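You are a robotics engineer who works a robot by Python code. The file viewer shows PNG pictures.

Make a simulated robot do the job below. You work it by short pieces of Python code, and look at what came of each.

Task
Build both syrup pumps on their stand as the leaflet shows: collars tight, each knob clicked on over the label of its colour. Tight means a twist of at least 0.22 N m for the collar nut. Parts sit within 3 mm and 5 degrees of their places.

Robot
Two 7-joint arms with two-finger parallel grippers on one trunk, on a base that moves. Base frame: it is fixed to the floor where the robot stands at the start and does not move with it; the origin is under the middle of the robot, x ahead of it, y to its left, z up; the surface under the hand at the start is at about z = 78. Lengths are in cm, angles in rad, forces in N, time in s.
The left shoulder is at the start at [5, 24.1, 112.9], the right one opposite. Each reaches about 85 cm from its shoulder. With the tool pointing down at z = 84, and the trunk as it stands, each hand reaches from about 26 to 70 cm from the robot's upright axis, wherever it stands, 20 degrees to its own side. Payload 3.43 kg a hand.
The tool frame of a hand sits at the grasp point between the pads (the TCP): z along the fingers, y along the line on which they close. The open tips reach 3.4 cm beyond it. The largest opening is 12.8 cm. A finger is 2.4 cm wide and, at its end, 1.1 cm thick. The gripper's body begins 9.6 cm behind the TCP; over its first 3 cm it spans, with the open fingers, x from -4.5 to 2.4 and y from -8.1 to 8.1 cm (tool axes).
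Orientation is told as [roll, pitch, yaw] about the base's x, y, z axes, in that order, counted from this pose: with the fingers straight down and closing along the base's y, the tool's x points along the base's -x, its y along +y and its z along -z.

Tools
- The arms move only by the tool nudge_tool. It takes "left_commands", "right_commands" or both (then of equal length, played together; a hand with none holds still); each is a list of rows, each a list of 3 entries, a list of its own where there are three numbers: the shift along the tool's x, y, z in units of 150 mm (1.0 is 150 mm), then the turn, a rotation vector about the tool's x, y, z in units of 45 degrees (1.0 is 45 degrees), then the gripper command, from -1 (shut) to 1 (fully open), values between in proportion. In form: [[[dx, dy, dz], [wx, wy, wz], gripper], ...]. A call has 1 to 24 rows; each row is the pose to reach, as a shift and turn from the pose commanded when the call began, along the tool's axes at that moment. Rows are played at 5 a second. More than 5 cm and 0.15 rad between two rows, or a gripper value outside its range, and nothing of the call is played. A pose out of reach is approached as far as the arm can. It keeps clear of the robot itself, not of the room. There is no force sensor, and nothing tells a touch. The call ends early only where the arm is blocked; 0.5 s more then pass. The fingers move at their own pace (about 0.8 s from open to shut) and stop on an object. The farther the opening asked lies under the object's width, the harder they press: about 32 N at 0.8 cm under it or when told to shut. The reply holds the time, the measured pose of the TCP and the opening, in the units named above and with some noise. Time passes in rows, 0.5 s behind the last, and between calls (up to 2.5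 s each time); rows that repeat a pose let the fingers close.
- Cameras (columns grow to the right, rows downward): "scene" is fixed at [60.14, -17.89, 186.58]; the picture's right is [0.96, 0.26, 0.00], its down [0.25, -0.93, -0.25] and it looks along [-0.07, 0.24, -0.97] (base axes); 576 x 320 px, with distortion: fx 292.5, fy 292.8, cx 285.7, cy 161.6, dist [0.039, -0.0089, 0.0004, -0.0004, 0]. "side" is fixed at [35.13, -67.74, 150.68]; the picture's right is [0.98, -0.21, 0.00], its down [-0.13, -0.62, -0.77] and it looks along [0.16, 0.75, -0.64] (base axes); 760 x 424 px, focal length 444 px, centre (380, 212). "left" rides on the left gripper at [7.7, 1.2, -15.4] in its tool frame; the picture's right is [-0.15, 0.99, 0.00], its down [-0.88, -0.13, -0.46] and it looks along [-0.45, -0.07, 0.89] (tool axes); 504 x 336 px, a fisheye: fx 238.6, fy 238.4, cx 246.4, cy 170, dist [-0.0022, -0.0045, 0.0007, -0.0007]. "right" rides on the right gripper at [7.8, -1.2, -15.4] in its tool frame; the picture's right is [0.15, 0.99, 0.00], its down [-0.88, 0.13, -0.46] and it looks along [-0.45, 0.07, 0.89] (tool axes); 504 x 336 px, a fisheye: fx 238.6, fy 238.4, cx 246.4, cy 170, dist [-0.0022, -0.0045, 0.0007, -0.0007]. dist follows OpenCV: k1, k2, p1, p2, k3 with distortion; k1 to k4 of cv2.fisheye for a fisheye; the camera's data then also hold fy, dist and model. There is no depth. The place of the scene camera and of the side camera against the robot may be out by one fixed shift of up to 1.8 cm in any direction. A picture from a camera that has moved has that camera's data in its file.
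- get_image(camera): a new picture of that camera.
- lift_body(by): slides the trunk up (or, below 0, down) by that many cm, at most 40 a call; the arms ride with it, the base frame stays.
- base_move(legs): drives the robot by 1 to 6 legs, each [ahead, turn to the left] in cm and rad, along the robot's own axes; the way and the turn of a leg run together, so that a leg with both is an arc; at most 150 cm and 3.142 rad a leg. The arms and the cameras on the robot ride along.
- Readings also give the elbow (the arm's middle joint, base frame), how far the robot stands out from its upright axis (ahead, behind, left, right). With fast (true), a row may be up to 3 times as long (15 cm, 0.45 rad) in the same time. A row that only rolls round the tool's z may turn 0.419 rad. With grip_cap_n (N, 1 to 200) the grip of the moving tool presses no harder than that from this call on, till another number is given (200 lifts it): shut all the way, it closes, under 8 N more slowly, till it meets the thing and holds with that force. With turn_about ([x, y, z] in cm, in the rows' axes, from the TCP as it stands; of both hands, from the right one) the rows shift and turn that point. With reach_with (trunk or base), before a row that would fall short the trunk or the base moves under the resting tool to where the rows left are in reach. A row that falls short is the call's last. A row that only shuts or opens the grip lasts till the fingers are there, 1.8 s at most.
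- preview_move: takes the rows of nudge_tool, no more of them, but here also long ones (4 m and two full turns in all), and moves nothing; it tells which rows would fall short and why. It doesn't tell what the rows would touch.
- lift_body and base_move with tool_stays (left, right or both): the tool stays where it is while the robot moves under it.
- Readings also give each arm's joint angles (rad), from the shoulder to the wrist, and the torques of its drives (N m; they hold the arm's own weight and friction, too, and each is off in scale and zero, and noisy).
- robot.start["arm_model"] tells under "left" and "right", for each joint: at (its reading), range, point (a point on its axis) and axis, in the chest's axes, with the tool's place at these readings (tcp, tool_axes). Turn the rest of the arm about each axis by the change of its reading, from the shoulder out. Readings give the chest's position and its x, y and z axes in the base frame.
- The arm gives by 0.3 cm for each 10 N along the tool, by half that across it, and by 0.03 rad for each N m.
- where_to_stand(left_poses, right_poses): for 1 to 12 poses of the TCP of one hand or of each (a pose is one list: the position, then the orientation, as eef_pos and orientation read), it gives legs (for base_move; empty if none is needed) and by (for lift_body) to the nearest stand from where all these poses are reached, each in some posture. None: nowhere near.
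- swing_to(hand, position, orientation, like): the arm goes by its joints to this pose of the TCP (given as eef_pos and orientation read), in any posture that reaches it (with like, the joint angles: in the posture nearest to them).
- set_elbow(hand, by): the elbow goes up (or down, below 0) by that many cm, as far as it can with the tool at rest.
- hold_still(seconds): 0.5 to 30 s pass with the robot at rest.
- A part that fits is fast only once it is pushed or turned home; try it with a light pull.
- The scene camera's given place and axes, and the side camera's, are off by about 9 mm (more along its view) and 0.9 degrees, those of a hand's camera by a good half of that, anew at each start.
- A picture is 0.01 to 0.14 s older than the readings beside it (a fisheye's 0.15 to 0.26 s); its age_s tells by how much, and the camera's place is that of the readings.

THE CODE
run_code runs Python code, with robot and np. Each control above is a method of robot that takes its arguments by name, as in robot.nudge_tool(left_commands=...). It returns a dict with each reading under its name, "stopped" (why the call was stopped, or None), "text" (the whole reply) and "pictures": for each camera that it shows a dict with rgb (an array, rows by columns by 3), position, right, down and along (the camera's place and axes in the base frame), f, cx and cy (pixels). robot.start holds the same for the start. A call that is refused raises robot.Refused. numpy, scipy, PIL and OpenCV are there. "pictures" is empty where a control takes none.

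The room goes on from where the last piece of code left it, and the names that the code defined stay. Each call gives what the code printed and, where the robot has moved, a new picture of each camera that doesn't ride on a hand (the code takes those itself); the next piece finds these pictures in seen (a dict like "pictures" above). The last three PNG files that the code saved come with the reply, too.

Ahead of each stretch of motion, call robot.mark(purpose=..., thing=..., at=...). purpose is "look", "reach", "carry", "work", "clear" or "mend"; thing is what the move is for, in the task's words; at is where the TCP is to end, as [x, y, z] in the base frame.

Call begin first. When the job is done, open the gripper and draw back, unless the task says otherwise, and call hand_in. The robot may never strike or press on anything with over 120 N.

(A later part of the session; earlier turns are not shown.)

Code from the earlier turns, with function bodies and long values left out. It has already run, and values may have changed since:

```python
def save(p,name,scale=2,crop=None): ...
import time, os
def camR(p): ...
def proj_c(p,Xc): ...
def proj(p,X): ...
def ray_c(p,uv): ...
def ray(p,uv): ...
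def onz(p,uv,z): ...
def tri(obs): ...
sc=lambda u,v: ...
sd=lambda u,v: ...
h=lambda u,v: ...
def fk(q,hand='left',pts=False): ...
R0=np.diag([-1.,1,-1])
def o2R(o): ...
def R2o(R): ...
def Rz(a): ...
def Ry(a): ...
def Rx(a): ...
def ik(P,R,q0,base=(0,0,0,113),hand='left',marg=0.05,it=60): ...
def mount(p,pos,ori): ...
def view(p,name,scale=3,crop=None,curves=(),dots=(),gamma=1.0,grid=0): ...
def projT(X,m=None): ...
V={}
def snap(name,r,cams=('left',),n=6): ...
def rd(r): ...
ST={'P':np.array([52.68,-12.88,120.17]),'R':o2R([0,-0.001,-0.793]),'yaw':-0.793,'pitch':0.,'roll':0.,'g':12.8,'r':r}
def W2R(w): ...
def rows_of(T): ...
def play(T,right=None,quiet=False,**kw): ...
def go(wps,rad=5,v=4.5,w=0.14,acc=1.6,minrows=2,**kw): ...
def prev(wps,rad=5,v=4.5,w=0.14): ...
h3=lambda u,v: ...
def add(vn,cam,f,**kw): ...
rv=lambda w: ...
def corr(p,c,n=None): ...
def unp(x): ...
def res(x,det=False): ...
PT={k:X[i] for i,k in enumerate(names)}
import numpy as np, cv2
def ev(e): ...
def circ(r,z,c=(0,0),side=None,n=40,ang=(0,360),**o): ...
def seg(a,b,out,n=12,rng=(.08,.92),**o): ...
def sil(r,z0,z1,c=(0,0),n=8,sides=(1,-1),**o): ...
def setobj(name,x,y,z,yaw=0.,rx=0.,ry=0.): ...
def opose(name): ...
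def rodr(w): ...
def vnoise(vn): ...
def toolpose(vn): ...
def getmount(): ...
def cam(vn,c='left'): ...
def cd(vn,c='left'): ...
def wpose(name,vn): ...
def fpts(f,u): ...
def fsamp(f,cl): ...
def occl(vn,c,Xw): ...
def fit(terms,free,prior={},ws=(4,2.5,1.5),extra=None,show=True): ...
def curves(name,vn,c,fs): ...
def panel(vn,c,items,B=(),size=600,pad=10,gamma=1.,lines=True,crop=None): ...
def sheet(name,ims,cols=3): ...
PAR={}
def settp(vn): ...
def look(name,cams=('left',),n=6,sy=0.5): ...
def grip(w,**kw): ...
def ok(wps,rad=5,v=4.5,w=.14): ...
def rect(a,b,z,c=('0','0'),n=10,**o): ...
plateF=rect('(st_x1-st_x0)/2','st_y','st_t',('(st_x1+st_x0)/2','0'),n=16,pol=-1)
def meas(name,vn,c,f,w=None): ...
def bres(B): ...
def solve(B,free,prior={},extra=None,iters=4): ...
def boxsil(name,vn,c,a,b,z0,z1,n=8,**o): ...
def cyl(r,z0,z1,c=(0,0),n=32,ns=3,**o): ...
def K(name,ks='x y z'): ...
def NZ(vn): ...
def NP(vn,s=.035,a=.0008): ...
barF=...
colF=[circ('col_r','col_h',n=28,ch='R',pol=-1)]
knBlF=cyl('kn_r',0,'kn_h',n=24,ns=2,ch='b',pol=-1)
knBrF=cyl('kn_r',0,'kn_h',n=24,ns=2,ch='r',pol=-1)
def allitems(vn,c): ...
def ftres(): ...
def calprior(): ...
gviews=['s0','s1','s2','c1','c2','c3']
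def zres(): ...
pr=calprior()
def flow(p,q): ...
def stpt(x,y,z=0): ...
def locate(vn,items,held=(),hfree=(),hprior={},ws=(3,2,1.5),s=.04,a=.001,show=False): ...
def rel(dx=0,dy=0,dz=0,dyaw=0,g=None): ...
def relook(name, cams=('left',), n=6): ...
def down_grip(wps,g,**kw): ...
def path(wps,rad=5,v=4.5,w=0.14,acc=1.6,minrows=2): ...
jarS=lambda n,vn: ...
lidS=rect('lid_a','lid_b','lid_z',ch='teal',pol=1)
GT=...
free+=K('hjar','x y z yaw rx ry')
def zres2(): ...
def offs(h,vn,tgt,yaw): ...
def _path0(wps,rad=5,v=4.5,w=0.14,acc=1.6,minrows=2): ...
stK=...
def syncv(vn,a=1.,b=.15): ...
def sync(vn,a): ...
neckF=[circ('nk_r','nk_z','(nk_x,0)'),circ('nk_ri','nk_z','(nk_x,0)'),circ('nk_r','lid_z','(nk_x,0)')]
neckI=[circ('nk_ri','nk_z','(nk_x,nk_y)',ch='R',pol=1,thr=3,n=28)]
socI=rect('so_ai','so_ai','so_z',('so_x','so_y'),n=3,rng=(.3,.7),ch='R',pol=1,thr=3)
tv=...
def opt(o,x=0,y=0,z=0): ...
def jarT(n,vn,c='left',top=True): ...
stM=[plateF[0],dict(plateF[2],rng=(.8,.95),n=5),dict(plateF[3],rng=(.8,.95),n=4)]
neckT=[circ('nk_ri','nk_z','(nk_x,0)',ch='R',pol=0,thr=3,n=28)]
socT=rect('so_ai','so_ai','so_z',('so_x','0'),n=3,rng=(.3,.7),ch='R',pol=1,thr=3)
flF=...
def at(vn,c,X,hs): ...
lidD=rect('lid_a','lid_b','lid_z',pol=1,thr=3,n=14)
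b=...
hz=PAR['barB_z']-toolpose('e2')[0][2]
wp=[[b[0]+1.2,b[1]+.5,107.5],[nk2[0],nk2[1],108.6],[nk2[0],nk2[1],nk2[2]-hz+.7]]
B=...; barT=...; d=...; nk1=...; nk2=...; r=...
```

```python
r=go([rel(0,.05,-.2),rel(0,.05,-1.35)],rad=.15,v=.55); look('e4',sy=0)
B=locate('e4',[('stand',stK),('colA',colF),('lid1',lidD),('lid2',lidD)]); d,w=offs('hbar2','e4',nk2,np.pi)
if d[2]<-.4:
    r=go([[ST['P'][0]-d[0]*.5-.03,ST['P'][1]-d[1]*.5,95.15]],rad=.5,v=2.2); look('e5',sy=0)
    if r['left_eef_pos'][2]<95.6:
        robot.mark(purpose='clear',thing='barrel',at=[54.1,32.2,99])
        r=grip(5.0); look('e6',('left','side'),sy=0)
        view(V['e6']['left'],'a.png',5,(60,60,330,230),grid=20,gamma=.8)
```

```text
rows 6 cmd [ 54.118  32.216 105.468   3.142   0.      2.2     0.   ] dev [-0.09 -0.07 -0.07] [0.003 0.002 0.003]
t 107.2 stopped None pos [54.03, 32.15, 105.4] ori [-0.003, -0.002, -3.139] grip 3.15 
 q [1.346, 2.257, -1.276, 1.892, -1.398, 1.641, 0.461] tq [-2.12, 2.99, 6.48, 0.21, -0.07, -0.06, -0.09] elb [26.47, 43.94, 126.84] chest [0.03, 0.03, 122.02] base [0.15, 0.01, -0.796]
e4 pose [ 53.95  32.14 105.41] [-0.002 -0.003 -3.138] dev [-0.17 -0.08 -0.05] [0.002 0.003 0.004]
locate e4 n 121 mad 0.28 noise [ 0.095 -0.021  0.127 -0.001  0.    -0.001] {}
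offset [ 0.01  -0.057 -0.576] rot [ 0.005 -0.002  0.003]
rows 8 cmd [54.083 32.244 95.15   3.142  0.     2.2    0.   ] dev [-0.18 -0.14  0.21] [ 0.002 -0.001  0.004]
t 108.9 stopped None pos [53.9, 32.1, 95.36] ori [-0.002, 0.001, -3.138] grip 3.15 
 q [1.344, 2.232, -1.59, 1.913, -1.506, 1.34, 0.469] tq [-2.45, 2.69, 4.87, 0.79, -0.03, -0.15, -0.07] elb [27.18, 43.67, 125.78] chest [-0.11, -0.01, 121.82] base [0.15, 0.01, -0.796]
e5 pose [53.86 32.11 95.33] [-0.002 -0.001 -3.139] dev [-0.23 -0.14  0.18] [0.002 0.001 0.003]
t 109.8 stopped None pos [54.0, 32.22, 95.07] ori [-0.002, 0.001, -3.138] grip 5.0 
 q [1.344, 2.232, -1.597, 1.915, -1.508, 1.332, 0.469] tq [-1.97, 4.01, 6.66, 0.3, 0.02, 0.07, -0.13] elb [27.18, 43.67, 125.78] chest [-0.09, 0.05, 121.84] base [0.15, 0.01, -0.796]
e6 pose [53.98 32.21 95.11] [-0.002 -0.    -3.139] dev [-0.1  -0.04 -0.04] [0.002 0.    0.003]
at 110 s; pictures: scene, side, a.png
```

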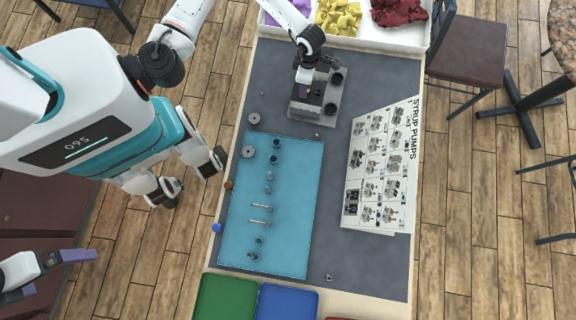

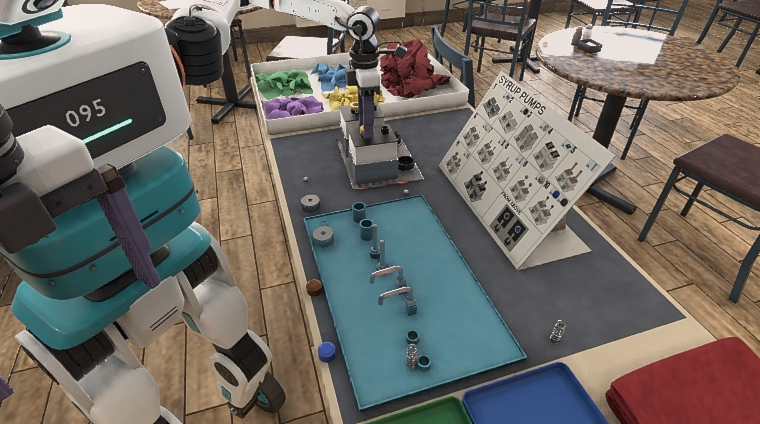

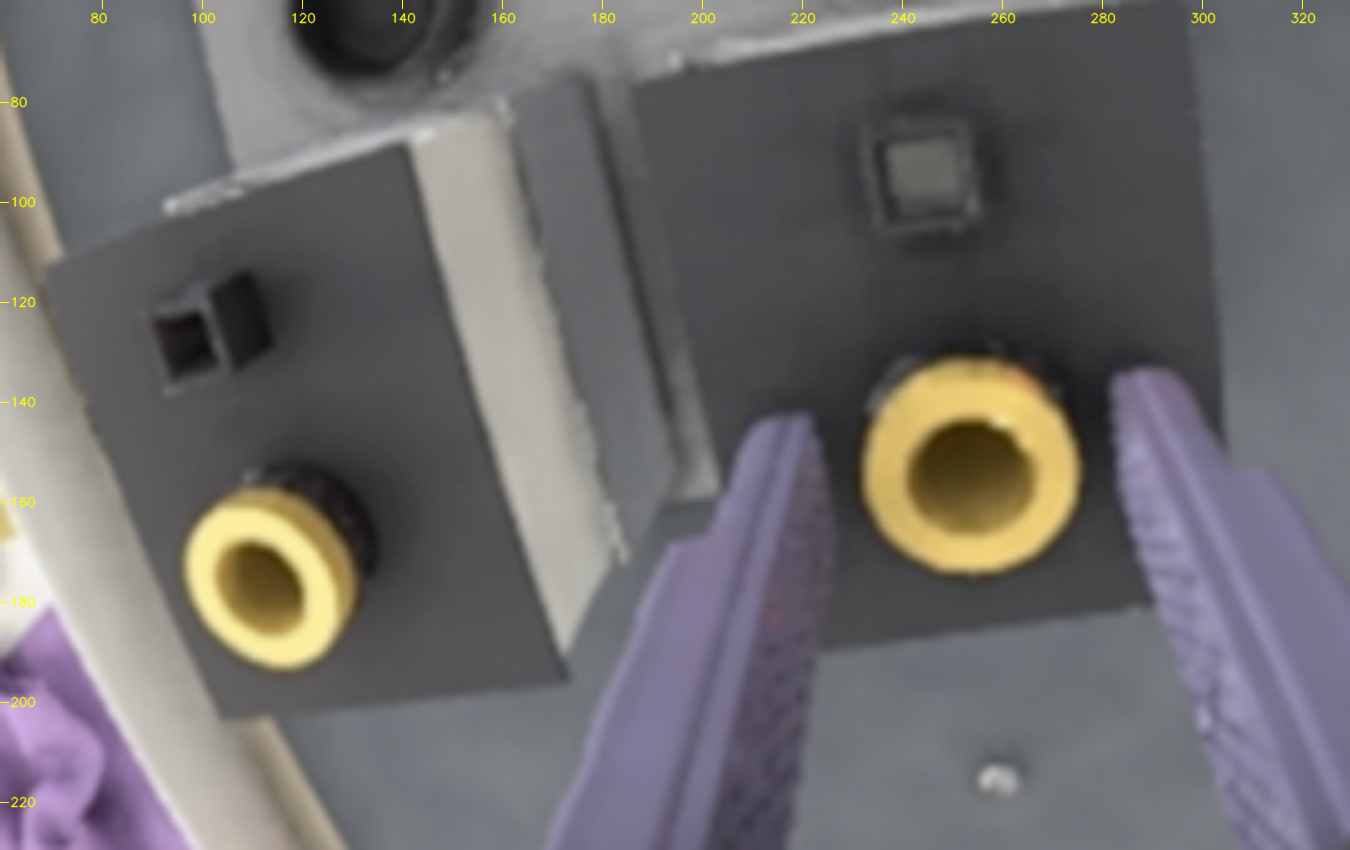

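```python
setobj('bar2',nk2[0],nk2[1],nk2[2]+.62-PAR['bar_h']); setobj('lid2p',*opt('lid2'),PAR['lid2_yaw'])
lidA_=lidD+socT
for v in('m3','m4','b3','b4','b5'): GT+=[('stand',v,'left',stM),('lid2p',v,'left',lidA_+neckT),('colA',v,'left',colF)]
for v in('e3','e4'): GT+=[('stand',v,'left',stK),('lid2p',v,'left',lidD),('lid1',v,'left',lidA_),('bar1',v,'left',barT),('colA',v,'left',colF),('colB',v,'left',colF)]
for v in('e5','e6'): GT+=[('stand',v,'left',stK),('lid2',v,'left',lidD),('lid1',v,'left',lidA_),('bar1',v,'left',barT),('colA',v,'left',colF),('colB',v,'left',colF)]
GT+=[('bar2','e6','left',barT),('bar1','e1','side',barT),('bar1','e1','scene',barT),('barB','e1','left',barF),('knBl','e1','left',knBlF),('colA','e1','left',colF),('colB','e1','left',colF),('barA','b1','left',barF),('stand','b1','left',stM),
 ('lidA','l1','left',lidS+neckI+socI),('lidB','l1','left',lidS+neckI+socI),('barA','l1','left',barT),('stand','l3','left',[plateF[1]]),('colA','l3','left',colF),('barA','l3','left',barF)]
GT+=[(o,vn,c,neckI+socI) for vn,c,o in tv if vn in('j1','j2','d3')]
for v in('m3','m4','b3','b4','b5','e3','e4','e5','e6','e1','b1','l1','l3'): gviews.append(v); free+=NZ(v); pr.update(NP(v,.04,.0012))
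free+=K('lid1','x y z yaw')+K('lid2','x y z yaw')+K('lid2p','x y z yaw')+K('bar1')+K('bar2')+'nk_x nk_z nk_ri so_x so_z so_ai'.split()
PAR.update(nk_y=0,so_y=0)
def zres3():
    return np.r_[zres2(),(opt('bar2')[:2]-opt('lid2','nk_x')[:2])/.06,(opt('bar1')[:2]-opt('lid1','nk_x')[:2])/.06,(PAR['lid2_z']-PAR['lid2p_z'])/.02,(PAR['lid2_z']-PAR['lid1_z'])/.02]
t0=time.time(); GB=fit(GT,free,pr,ws=(2,1.5),extra=zres3); print(time.time()-t0,getmount()[0],ftres()*1.5)
for v in gviews: print(v,vnoise(v).round(4))
print('neck top',PAR['lid1_z']+PAR['nk_z'],'barrel tops',PAR['bar1_z']+PAR['bar_h'],PAR['bar2_z']+PAR['bar_h'])
sheet('a.png',[panel(v,'left',[('bar1',flF[:3]),('lid1',neckF[:1]+neckF[2:])],size=700,pad=6,gamma=.7,lines=l) for v in('e6',) for l in(0,1)])
```

```text
n 6374 mad 0.21 jarA_x=61.762(0.017) jarA_y=-12.882(0.017) jarA_z=78.794(0.129) jarA_yaw=0.091(0.002) jarB_x=62.852(0.020) jarB_y=-24.838(0.019) jarB_z=78.801(0.129) jarB_yaw=0.090(0.001) lidA_x=59.467(0.014) lidA_y=12.007(0.013) lidA_z=78.771(0.129) lidA_yaw=0.092(0.001) lidB_x=60.559(0.015) lidB_y=0.053(0.014) lidB_z=78.796(0.129) lidB_yaw=0.091(0.002) stand_x=55.491(0.015) stand_y=39.193(0.013) stand_z=78.114(0.130) stand_yaw=0.021(0.001) barA_x=70.741(0.015) barA_y=11.630(0.014) barA_z=78.167(0.128) barB_x=40.583(0.014) barB_y=-4.064(0.015) barB_z=78.804(0.129) colA_x=37.239(0.015) colA_y=21.483(0.016) colA_z=78.093(0.129) colB_x=38.859(0.016) colB_y=7.728(0.016) colB_z=78.802(0.129) knBl_x=35.736(0.020) knBl_y=-21.671(0.019) knBl_z=78.098(0.129) knBr_x=35.253(0.018) knBr_y=-6.181(0.018) knBr_z=78.088(0.129) cupA_x=42.974(0.019) cupA_y=-21.622(0.019) cupA_z=78.736(0.129) cupB_x=43.606(0.020) cupB_y=-28.611(0.019) cupB_z=78.763(0.129) hcup_x=0.077(0.019) hcup_y=0.028(0.013) hcup_z=-3.988(0.133) cup_r=2.499(0.004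) cup_h=1.733(0.025) bar_r=1.220(0.004) bar_R=1.684(0.004) bar_ri=1.065(0.003) bar_h=11.957(0.016) col_r=2.269(0.004) col_h=1.947(0.026) kn_r=1.548(0.006) kn_h=1.490(0.027) lid_a=5.729(0.004) lid_b=4.753(0.004) lid_z=0.490(0.024) jar_a=5.480(0.005) jar_b=4.468(0.004) jar_h=11.199(0.018) st_sp=6.784(0.008) st_a=5.786(0.008) st_b=4.748(0.008) st_h=6.665(0.031) st_x0=-6.923(0.016) st_x1=12.758(0.011) st_y=13.479(0.010) st_t=0.332(0.033) st_rx=9.477(0.015) st_r=2.722(0.006) st_rh=1.171(0.039) left_c0=-0.657(0.014) left_c1=0.032(0.059) left_c2=0.044(0.114) left_c3=0.002(0.000) left_c4=0.006(0.000) left_c5=-0.006(0.000) left_bias=0.903(0.038) right_c0=-0.235(0.044) right_c1=-0.384(0.074) right_c2=0.337(0.115) right_c3=0.004(0.001) right_c4=0.001(0.001) right_c5=0.001(0.001) right_bias=1.129(0.069) scene_c0=-0.188(0.145) scene_c1=0.853(0.135) scene_c2=0.231(0.132) scene_c3=-0.005(0.001) scene_c4=0.006(0.001) scene_c5=0.009(0.001) scene_bias=0.704(0.049) side_c0=0.223(0.067) side_c1=1.066(0.112) side_c2=0.755(0.094) side_c3=-0.007(0.001) side_c4=0.006(0.001) side_c5=0.006(0.001) side_bias=0.411(0.061) ztab=78.112(0.129) dtray=0.672(0.019) hjar_x=-0.049(0.015) hjar_y=0.023(0.016) hjar_z=-11.436(0.129) hjar_yaw=-0.003(0.001) hjar_rx=0.000(0.002) hjar_ry=0.005(0.001) lid1_x=55.249(0.018) lid1_y=45.860(0.018) lid1_z=89.753(0.131) lid1_yaw=3.162(0.001) lid2_x=55.524(0.017) lid2_y=32.229(0.017) lid2_z=89.735(0.131) lid2_yaw=3.162(0.002) lid2p_x=55.554(0.015) lid2p_y=32.208(0.014) lid2p_z=89.738(0.130) lid2p_yaw=3.162(0.001) bar1_x=53.817(0.020) bar1_y=45.834(0.025) bar1_z=80.656(0.131) bar2_x=54.095(0.037) bar2_y=32.190(0.018) bar2_z=80.649(0.146) nk_x=1.403(0.005) nk_z=1.977(0.025) nk_ri=1.302(0.003) so_x=-3.400(0.006) so_z=2.355(0.026) so_ai=0.632(0.004)
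31.173930168151855 [  7.805   0.463 -15.428] [ 0.085 -0.719  0.669  0.935 -1.247 -0.339 -1.542  0.174]
s0 [-0.017  0.058 -0.019 -0.001  0.001  0.001]
s1 [ 0.052  0.012 -0.052 -0.001  0.001  0.001]
s2 [-0.029  0.004  0.015  0.001  0.    -0.   ]
c1 [-0.061 -0.039  0.014 -0.001 -0.001 -0.009]
c2 [ 0.047  0.016 -0.063  0.001 -0.    -0.001]
c3 [-0.049 -0.078 -0.029 -0.     0.001 -0.   ]
c4 [ 0.093 -0.036  0.01   0.    -0.     0.001]
d1 [ 0.033 -0.013  0.01   0.001  0.001 -0.001]
d3 [-0.072  0.01  -0.065  0.001  0.    -0.001]
j1 [-0.031 -0.004 -0.053 -0.001 -0.001 -0.002]
j2 [-0.016  0.056 -0.036 -0.001 -0.     0.   ]
j3 [-0.052 -0.014  0.175 -0.001  0.001 -0.001]
m3 [ 0.038 -0.032  0.044  0.001 -0.001  0.   ]
m4 [-0.037  0.032 -0.068  0.002  0.001 -0.001]
b3 [-0.019  0.022  0.083 -0.     0.    -0.001]
b4 [-0.004 -0.025  0.03  -0.    -0.001 -0.   ]
b5 [-0.046  0.095 -0.098  0.002  0.    -0.001]
e3 [-0.073 -0.101  0.133  0.     0.    -0.001]
e4 [ 0.044 -0.058  0.082 -0.    -0.001 -0.   ]
e5 [ 0.124  0.078  0.04  -0.001  0.    -0.   ]
e6 [ 0.006 -0.001 -0.165 -0.002 -0.001  0.001]
e1 [ 0.052 -0.007  0.077 -0.002  0.001  0.001]
b1 [-0.047 -0.079 -0.013 -0.     0.002  0.002]
l1 [ 0.062  0.099  0.007 -0.001  0.002  0.001]
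l3 [ 0.003  0.004 -0.009  0.     0.     0.004]
neck top 91.72984014261391 barrel tops 92.61312496327751 92.60580645421999
at 110 s; pictures: a.png
```

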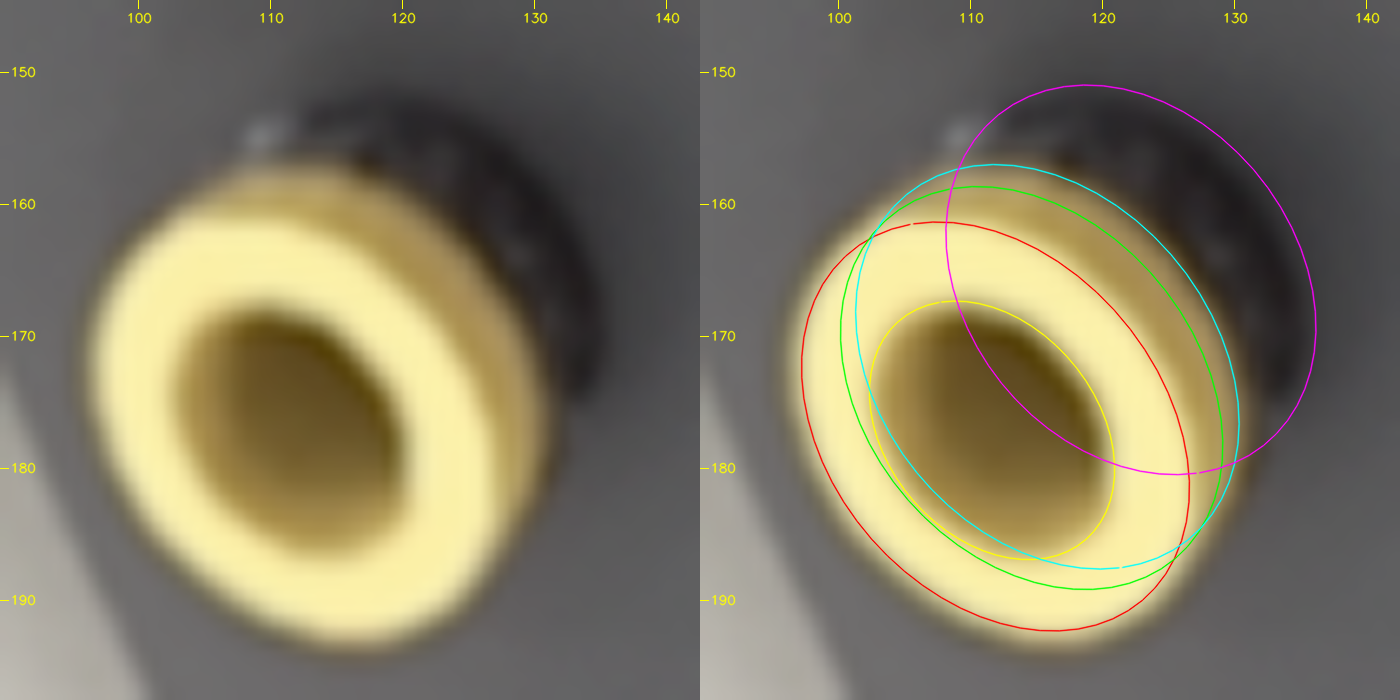

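```python
def blob(vn,X,c='left',hs=8):
    p=cd(vn,c); u=proj(p,X)[0]; G=np.asarray(p['rgb'],float).mean(2)
    for _ in range(3):
        x0,y0=np.round(u-hs).astype(int); W=G[y0:y0+2*hs+1,x0:x0+2*hs+1]; bg=np.median(W); w=np.clip((W-bg-8)/25,0,1)
        yy,xx=np.mgrid[0:W.shape[0],0:W.shape[1]]; u=np.array([(w*xx).sum()/w.sum()+x0,(w*yy).sum()/w.sum()+y0])
    return p,u,np.sqrt(w.sum()/np.pi)*np.linalg.norm(np.array(X)-p['position'])/p['f']
for nm,X,vs in(('A',[62.28,21.32,78.75],['k3','k5','e3','e5','l1','d3','s0','b3','l3']),('B',[36.96,32.75,78.75],['s0','s1','e3','e5','b3','m3','e1'])):
    ob=[blob(v,X) for v in vs]
    for v,o in zip(vs,ob): print(nm,v,onz(o[0],o[1],78.75).round(2),round(o[2],2))
    print(tri([o[:2] for o in ob])[0])
def crop(vn,c,X,hs,size=400,gamma=.8,curves_=()):
    cr=at(vn,c,X,hs); im=view(V[vn][c],None,size/(2*hs),cr,curves_,(),gamma,grid=10); o=np.zeros((size,size,3),np.uint8); im=im[:size,:size]; o[:im.shape[0],:im.shape[1]]=im; return o
sheet('a.png',[crop('l1','left',[62.28,21.32,78.7],12),crop('e6','side',[62.28,21.32,78.7],8),crop('e6','side',[50,-26.7,81],20),crop('e6','side',[78,-27.5,81],20),
 crop('c1','left',[50,-26.7,81],22),crop('d2','left',[50,-26.7,81],25),crop('e1','left',[50,-26.7,81],22),crop('m2','left',[78,-27.5,81],22),
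 crop('e6','side',[49.7,-2,84],32),crop('k3','left',[49.7,-2,84],36),crop('j2','left',[50,-5,84],30),crop('d1','left',[49.7,-2,84],40)],4)
```

```text
A k3 [62.32 21.36 78.75] 0.6
A k5 [62.3  21.31 78.75] 0.59
A e3 [62.26 21.25 78.75] 0.67
A e5 [62.32 21.32 78.75] 0.65
A l1 [62.26 21.28 78.75] 0.58
A d3 [62.29 21.33 78.75] 0.57
A s0 [62.37 21.54 78.75] 0.54
A b3 [62.48 21.55 78.75] 0.65
A l3 [62.31 21.27 78.75] 0.63
[62.324 21.354 78.746]
B s0 [36.97 32.89 78.75] 0.64
B s1 [37.02 32.79 78.75] 0.62
B e3 [39.29 32.9  78.75] 1.3
B e5 [36.95 33.14 78.75] 0.49
B b3 [36.81 33.21 78.75] 0.68
B m3 [36.88 33.01 78.75] 0.62
B e1 [37.05 33.03 78.75] 0.57
[37.187 33.016 78.5  ]
at 110 s; pictures: a.png
```

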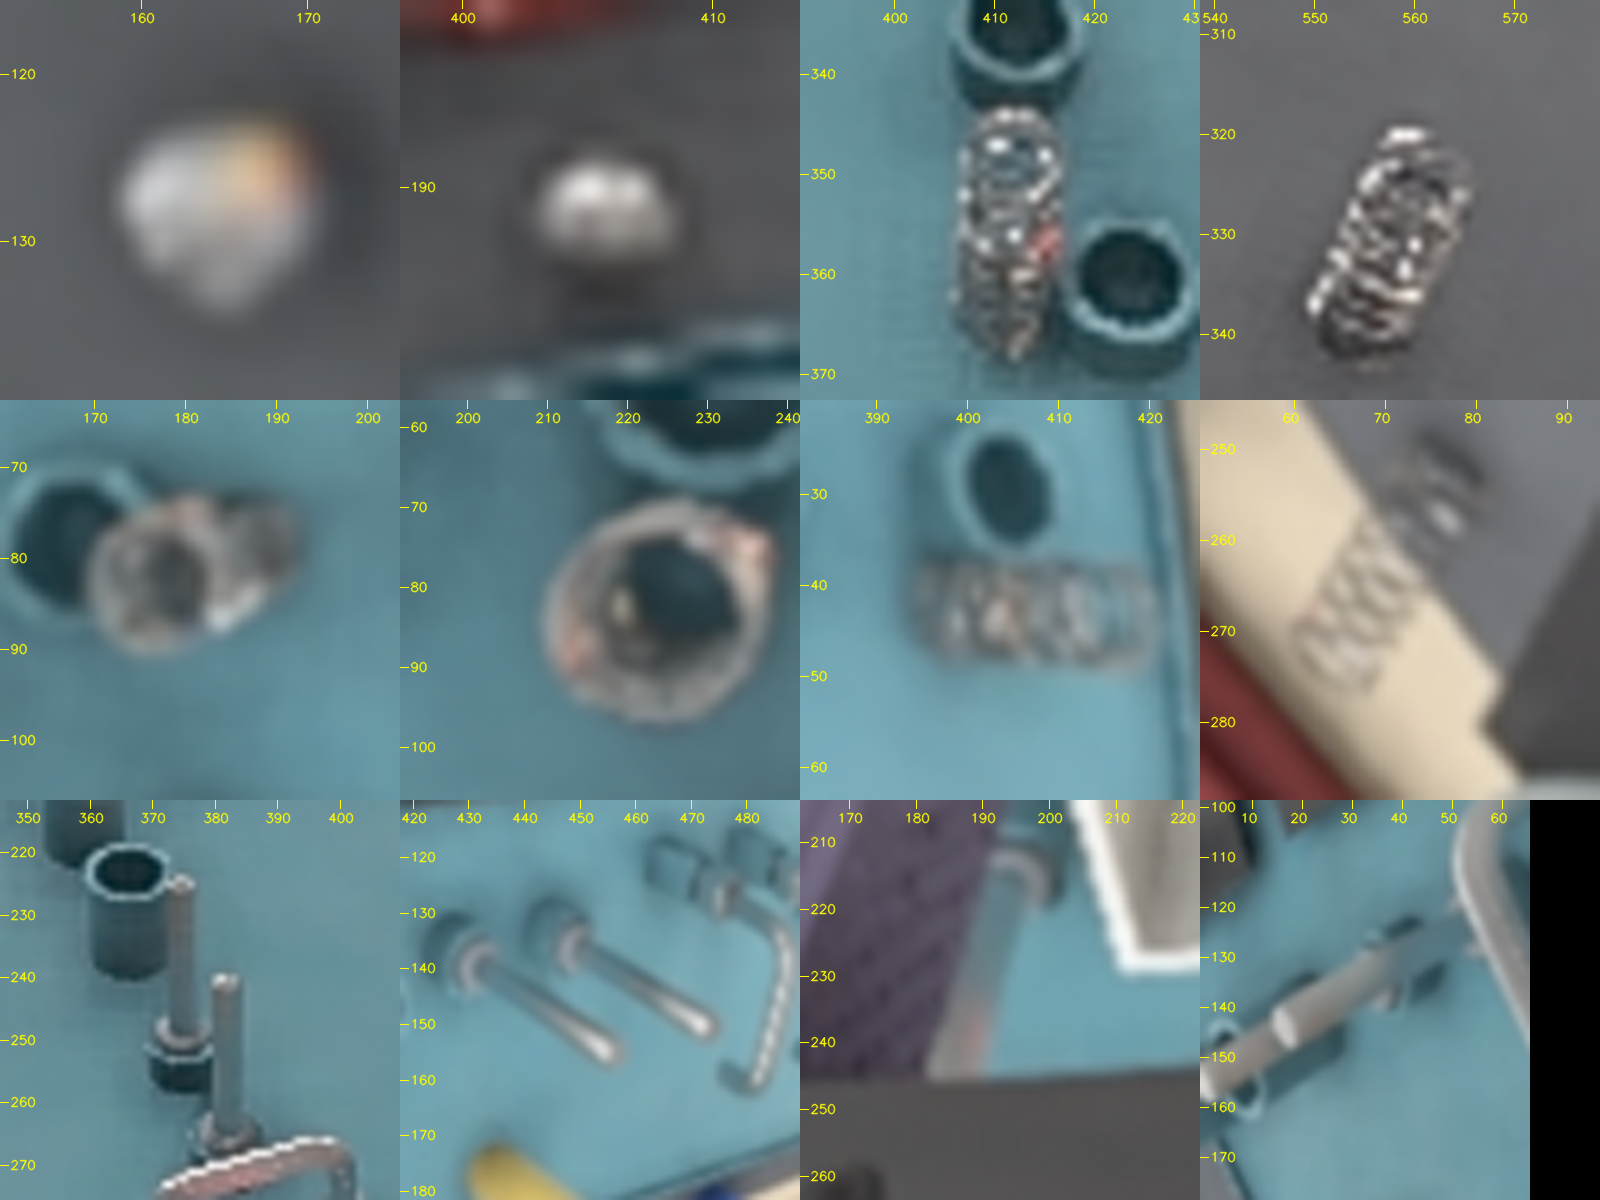

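```python
sync('e6',.5)
wp=[[54.2,32,97.8,np.pi-.05,0,5.0],[62.3,21.32,97,2.2,0,2.8],[62.3,21.32,84.3,np.pi/2]]
if ok(wp,[1.2,4],4):
    robot.mark(purpose='reach',thing='ball',at=[62.3,21.32,81.75])
    r=go(wp,rad=[1.2,4],v=4); look('f1',('left','side'),sy=0)
    p,u,rr=blob('f1',[62.3,21.32,78.7],hs=12); print(onz(p,u,78.72),rr)
    view(V['f1']['left'],'a.png',3,grid=20,gamma=.8,dots=[u])
```

```text
15 rows: every row is in reach
rows 15 cmd [62.3   21.32  84.3    1.571  0.     2.8    0.   ] dev [ 0.08  0.12 -0.06] [0.001 0.006 0.004]
t 113.0 stopped None pos [62.38, 21.44, 84.24] ori [0.006, -0.001, 1.575] grip 2.78 
 q [1.239, 1.709, -1.752, 1.625, -1.546, 1.063, -0.869] tq [3.94, 5.34, 5.96, 0.95, -0.12, -0.07, -0.04] elb [41.49, 36.68, 122.68] chest [0.05, -0.01, 122.02] base [0.15, 0.01, -0.796]
f1 pose [62.32 21.4  84.22] [ 0.005 -0.     1.574] dev [ 0.02  0.08 -0.08] [0.    0.005 0.003]
[62.234 21.354 78.72 ] 0.5682490994303522
at 113 s; pictures: scene, side, a.png
```

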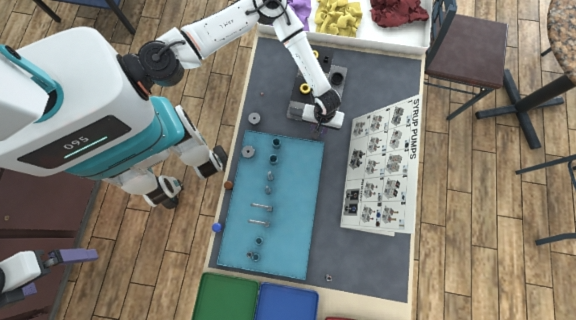

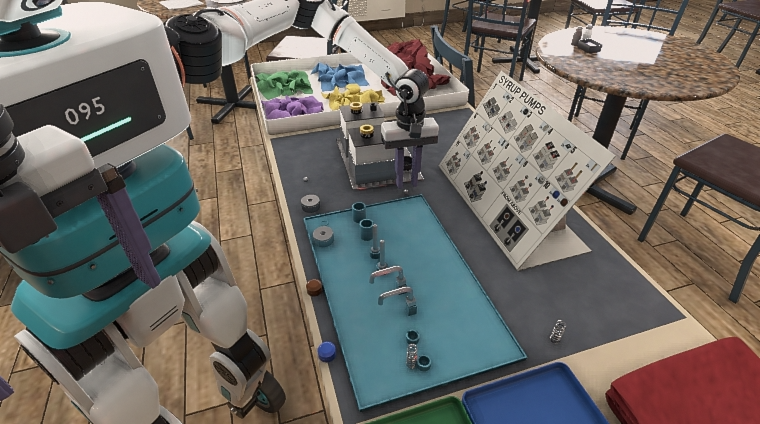

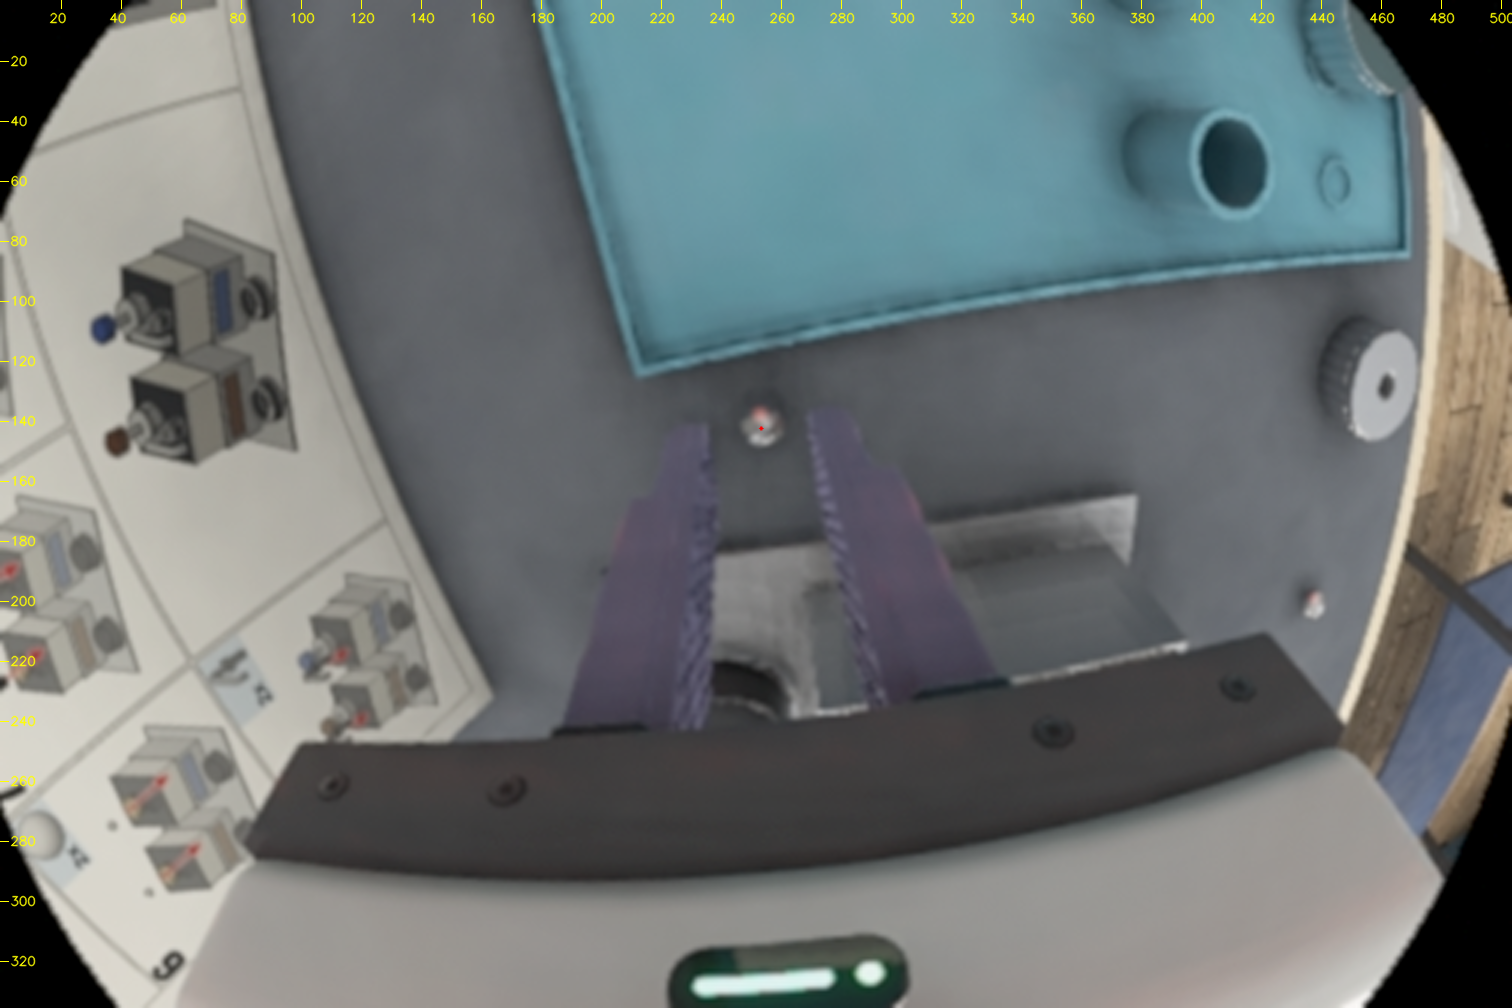

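```python
r=down_grip([[62.23,21.26,81.78]],0.,v=1.5,grip_cap_n=14); look('f2',('left','side'),sy=0)
def rectify(vn,c,O,ex,ey,W,H,s=40):
    yy,xx=np.mgrid[0:int(H*s),0:int(W*s)]; X=np.array(O)+xx.reshape(-1,1)/s*np.array(ex)+yy.reshape(-1,1)/s*np.array(ey)
    uv=proj(cd(vn,c),X).astype(np.float32).reshape(xx.shape+(2,)); return cv2.remap(V[vn][c]['rgb'],uv[...,0],uv[...,1],cv2.INTER_CUBIC)
TL,TR,BL=PT['leafTL'],PT['leafTR'],PT['leafBL']; ex=(TR-TL)/np.linalg.norm(TR-TL); ey=(BL-TL)/np.linalg.norm(BL-TL)
save(rectify('f1','left',TL+ey*10,ex,ey,28,21,50),'b.png',1)
sheet('a.png',[crop('f2','left',[62.25,21.33,78.7],30,700),crop('f2','side',[62.25,21.33,78.7],14,700)])
```

```text
rows 6 cmd [62.23  21.26  81.78   1.571  0.     0.     0.   ] dev [ 0.07  0.05 -0.15] [ 0.002  0.005 -0.002]
t 116.0 stopped None pos [62.3, 21.31, 81.63] ori [0.005, -0.002, 1.569] grip 1.25 
 q [1.196, 1.665, -1.791, 1.59, -1.539, 0.983, -0.871] tq [3.98, 5.59, 5.56, 0.53, -0.01, -0.05, -0.08] elb [42.06, 35.99, 122.03] chest [0.05, -0.01, 122.02] base [0.15, 0.01, -0.796]
f2 pose [62.23 21.27 81.68] [ 0.006 -0.002  1.568] dev [ 0.    0.01 -0.1 ] [ 0.002  0.006 -0.003]
at 116 s; pictures: scene, side, b.png, a.png
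```

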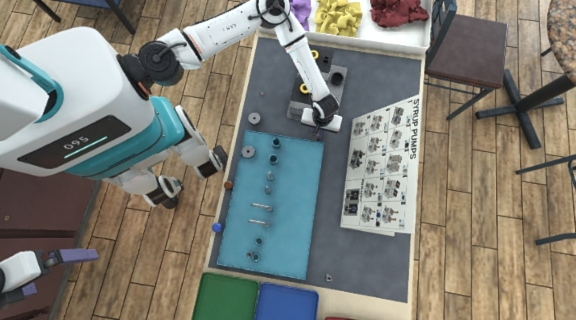

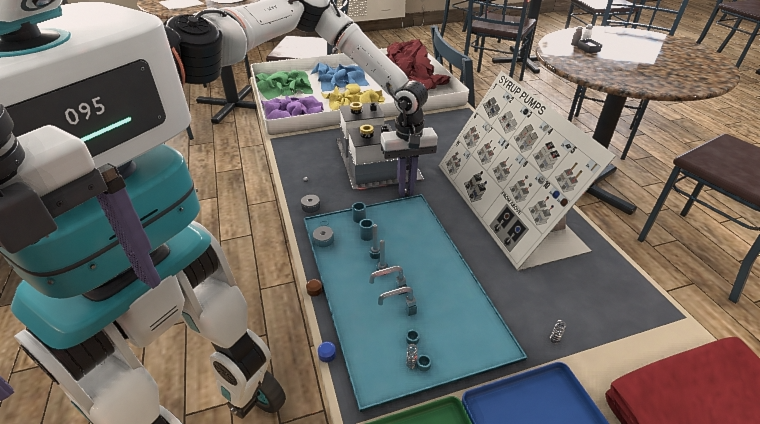

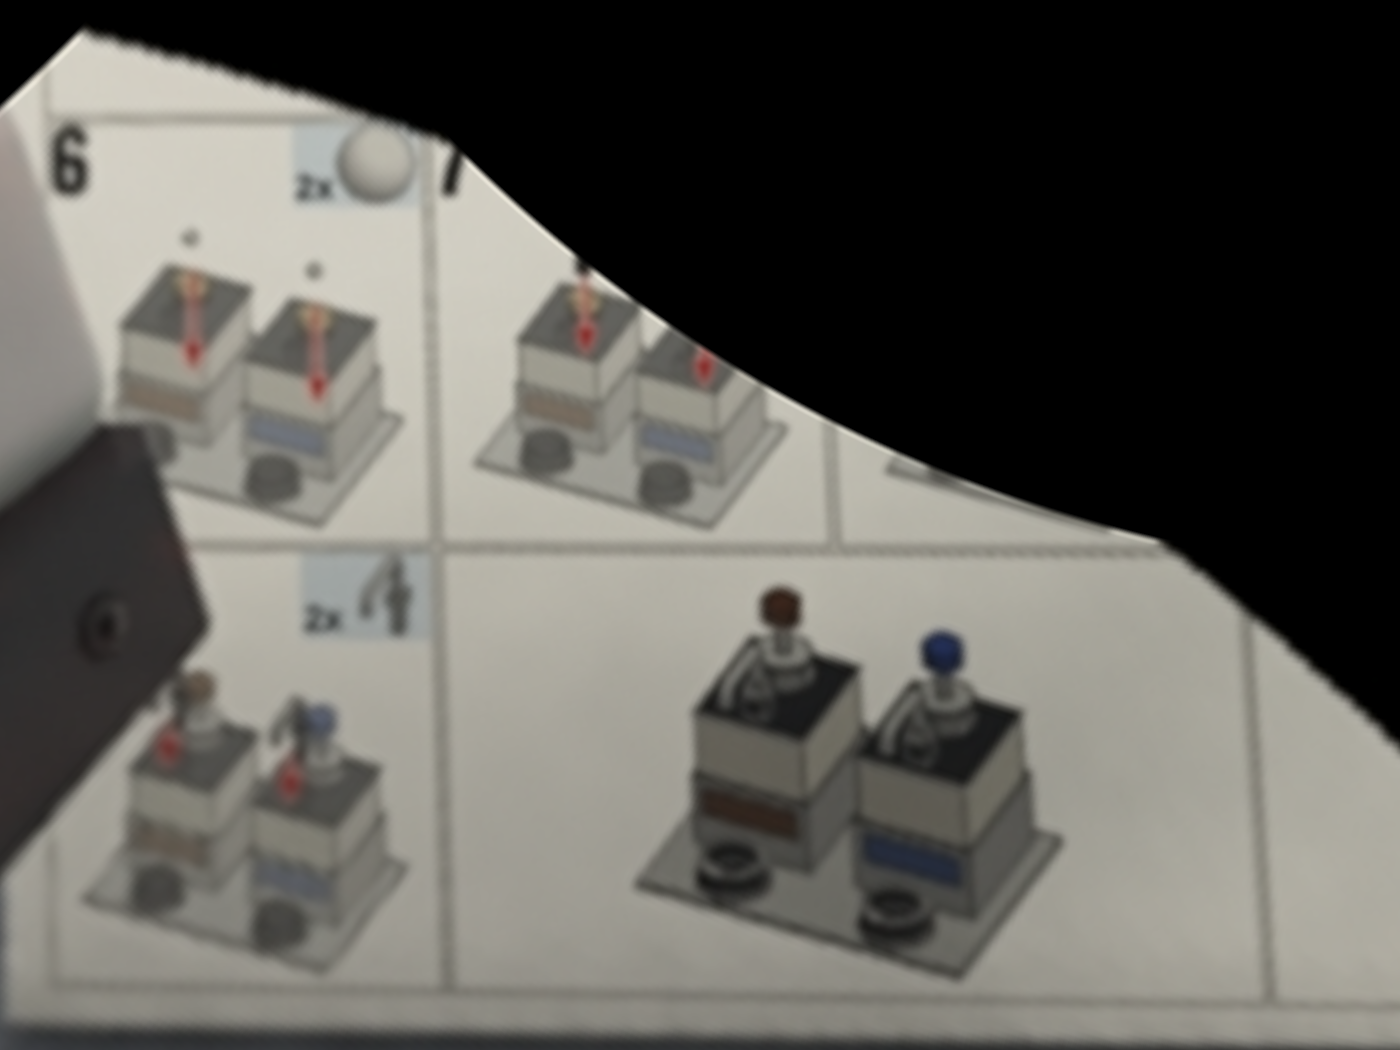

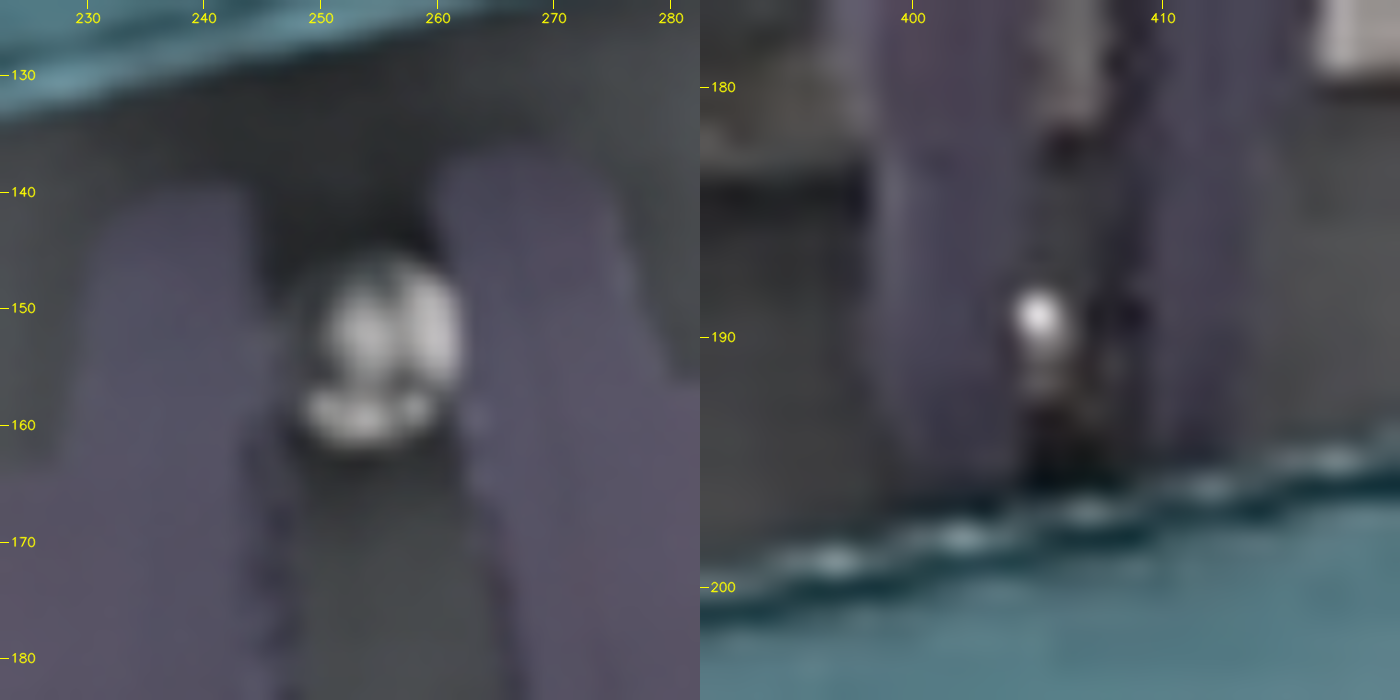

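```python
def intool(uv,ztool):
    m=getmount(); d=m[1]@ray_c(V['s0']['left'],uv)[0]; X=m[0]+d*(ztool-m[0][2])/d[2]; return R0@X
hb=intool((254,153.2),2.88); print('ball in hand',hb); setobj('hball',*hb)
sync('f2',.5)
t1=opt('bar1',0,0,'bar_h'); t2=opt('bar2',0,0,'bar_h'); print(t1,t2)
o=Rz(np.pi/2)@hb
wp=[[62.25,21.4,98],[t1[0]-o[0],t1[1]-o[1],98.2],[t1[0]-o[0],t1[1]-o[1],96.4]]
if ok(wp,[3.5,1],4):
    robot.mark(purpose='carry',thing='ball',at=[t1[0],t1[1],96.3])
    r=go(wp,rad=[3.5,1],v=4); look('f3',('left','side'),sy=0)
    barO=[circ('bar_R','bar_h',side='far',n=28,ch='y',pol=-1),circ('bar_R','bar_h-.8',side='near',n=28,ch='y',pol=-1)]
    B=locate('f3',[('lid1',lidD+socT),('lid2',lidD+socT),('bar2',barT),('bar1',barO)]); d,w=offs('hball','f3',t1,np.pi/2)
    sheet('a.png',[panel('f3','left',[('bar1',flF[:3]),('hball',[circ(.65,0)])],B,size=700,pad=10,gamma=.8),panel('f3','left',[('bar1',barT),('lid1',lidD),('lid2',lidD)],B,size=700,pad=10,gamma=.8)])
```

```text
ball in hand [-0.048  0.045 -2.88 ]
[53.817 45.834 92.613] [54.095 32.19  92.606]
14 rows: every row is in reach
rows 14 cmd [53.862 45.882 96.4    1.571  0.     0.     0.   ] dev [ 0.01 -0.03  0.2 ] [ 0.     0.003 -0.003]
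t 119.1 stopped None pos [53.87, 45.85, 96.6] ori [0.003, 0.0, 1.568] grip 1.25 
 q [1.443, 2.32, -1.632, 1.541, -1.478, 1.421, -1.569] tq [-4.16, 2.19, 6.69, 0.72, -0.03, -0.02, -0.06] elb [24.38, 43.94, 124.54] chest [0.05, -0.01, 122.02] base [0.15, 0.01, -0.796]
f3 pose [53.91 45.89 96.45] [ 0.002 -0.     1.568] dev [0.05 0.   0.05] [ 0.     0.002 -0.003]
locate f3 n 83 mad 0.34 noise [-0.114 -0.05  -0.012 -0.     0.001 -0.001] {}
offset [-0.077 -0.046  0.947] rot [ 0.     0.003 -0.004]
at 119 s; pictures: scene, side, a.png
```

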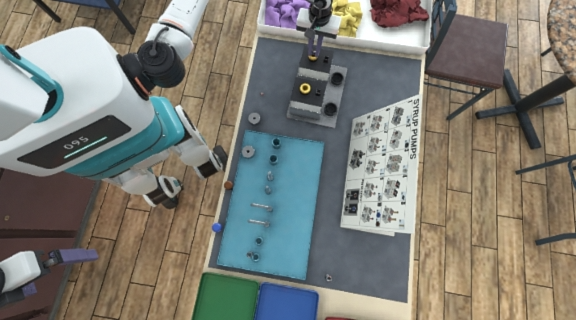

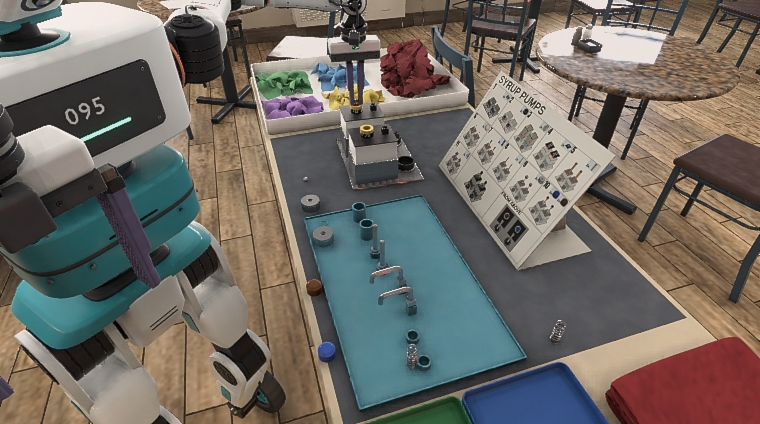

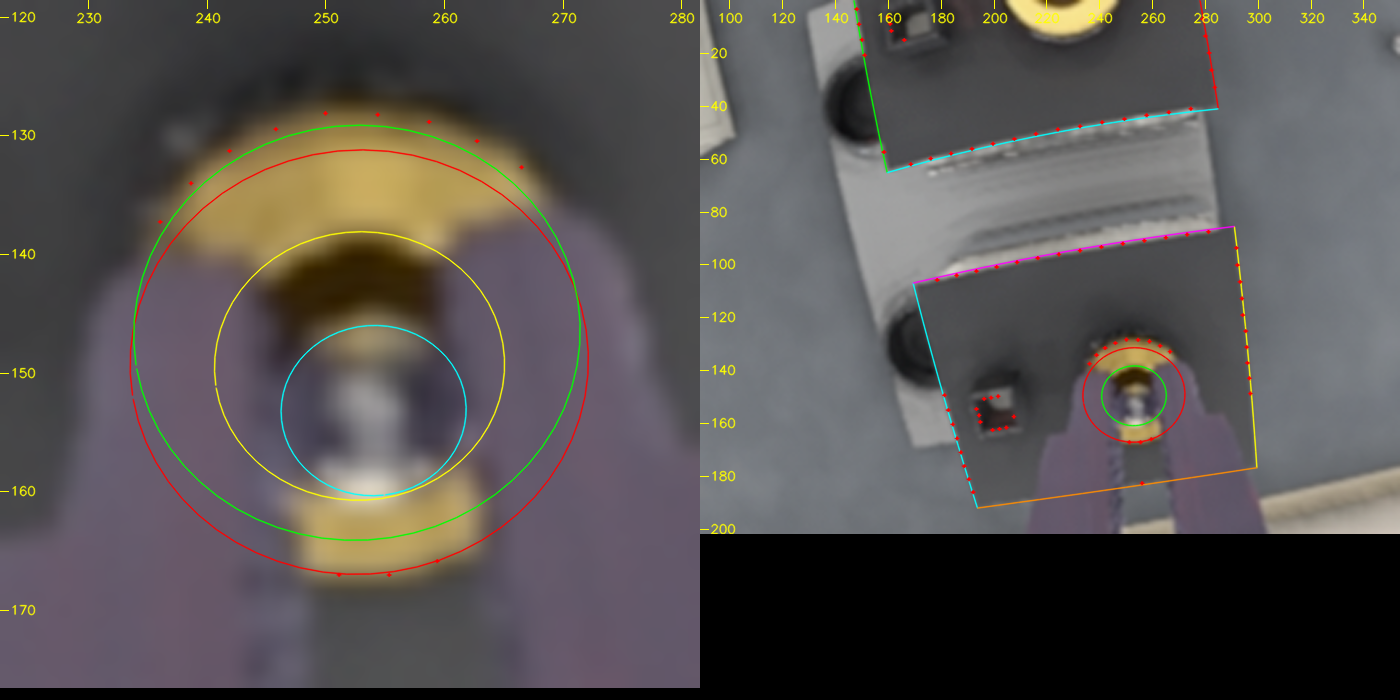

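```python
r=down_grip([rel(.06,.04,-.25)],1.9,v=.6); look('f4',('left',),sy=.4)
robot.mark(purpose='reach',thing='ball',at=[36.97,32.9,81.75])
wp=[[53.6,45.7,98,np.pi/2,0,1.9],[37.3,33.1,97.5,np.pi/2,0,2.8],[36.97,32.9,84.3]]
print(ok(wp,[1,5],4))
sheet('a.png',[panel('f4','left',[('bar1',flF[:3])],size=700,pad=30,gamma=.8,lines=0)])
```

```text
rows 4 cmd [53.922 45.922 96.15   1.571  0.     1.9    0.   ] dev [-0.08  0.04  0.17] [ 0.     0.001 -0.003]
t 120.2 stopped None pos [53.84, 45.96, 96.32] ori [0.001, 0.0, 1.568] grip 1.95 
 q [1.447, 2.318, -1.642, 1.538, -1.48, 1.412, -1.571] tq [-4.35, 2.85, 6.4, 0.63, -0.05, 0.02, -0.07] elb [24.17, 44.15, 124.38] chest [0.05, -0.01, 122.02] base [0.15, 0.01, -0.796]
f4 pose [53.79 45.95 96.25] [ 0.001 -0.001  1.567] dev [-0.13  0.03  0.1 ] [ 0.001  0.001 -0.004]
12 rows: left hand would fall short: row 5, 6, 7 (row 5: joint 2, 7 at its end (1 is at the shoulder); short by 1.8 cm and 0.0 rad; another posture of the arm reaches the last pose; with reach_with the robot looks for a place from which the rows are in reach)
False
at 121 s; pictures: scene, side, a.png
```

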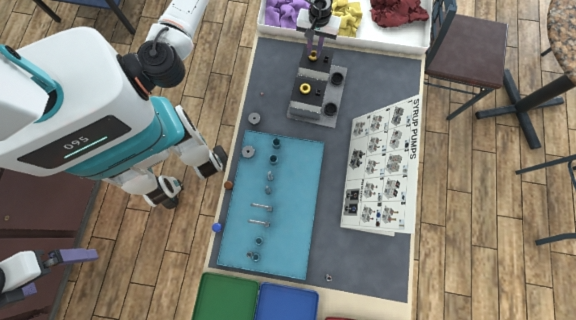

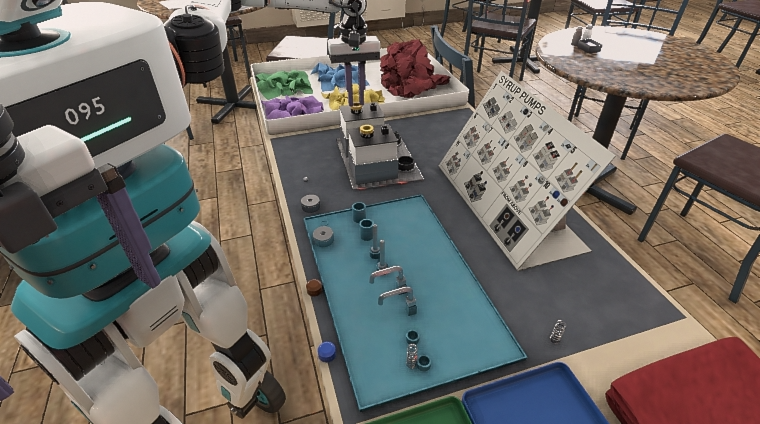

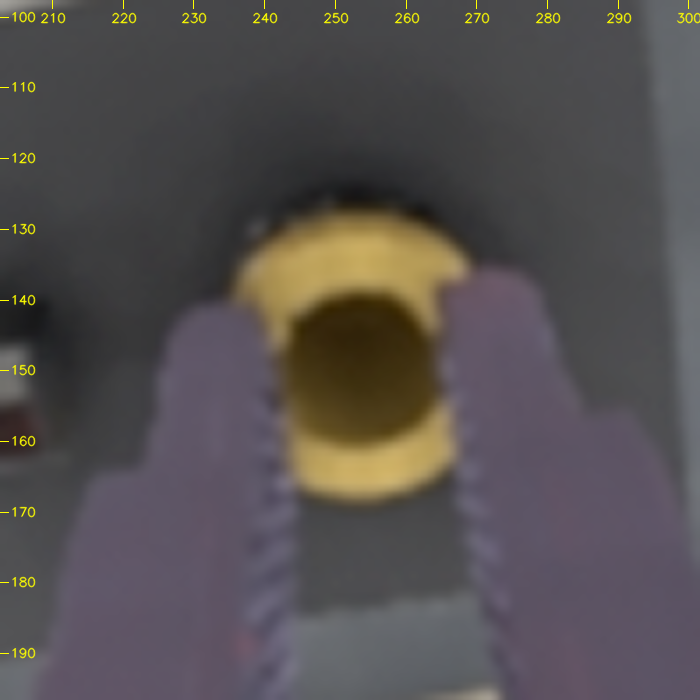

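```python
for yaw in(np.pi/2,2.3,np.pi):
    for mid in([45,40,97],[45,36,97]):
        wp=[[53.6,45.7,98,np.pi/2,0,1.9],mid+[(np.pi/2+yaw)/2,0,2.8],[36.97,32.9,86,yaw],[36.97,32.9,81.75]]
        print(yaw,mid,end=' '); ok(wp,[1,4,2],4)
```

```text
1.5707963267948966 [45, 40, 97] 11 rows: every row is in reach
1.5707963267948966 [45, 36, 97] 12 rows: every row is in reach
2.3 [45, 40, 97] 11 rows: every row is in reach
2.3 [45, 36, 97] 12 rows: every row is in reach
3.141592653589793 [45, 40, 97] 16 rows: every row is in reach
3.141592653589793 [45, 36, 97] 16 rows: every row is in reach
at 121 s; pictures: scene, side
```

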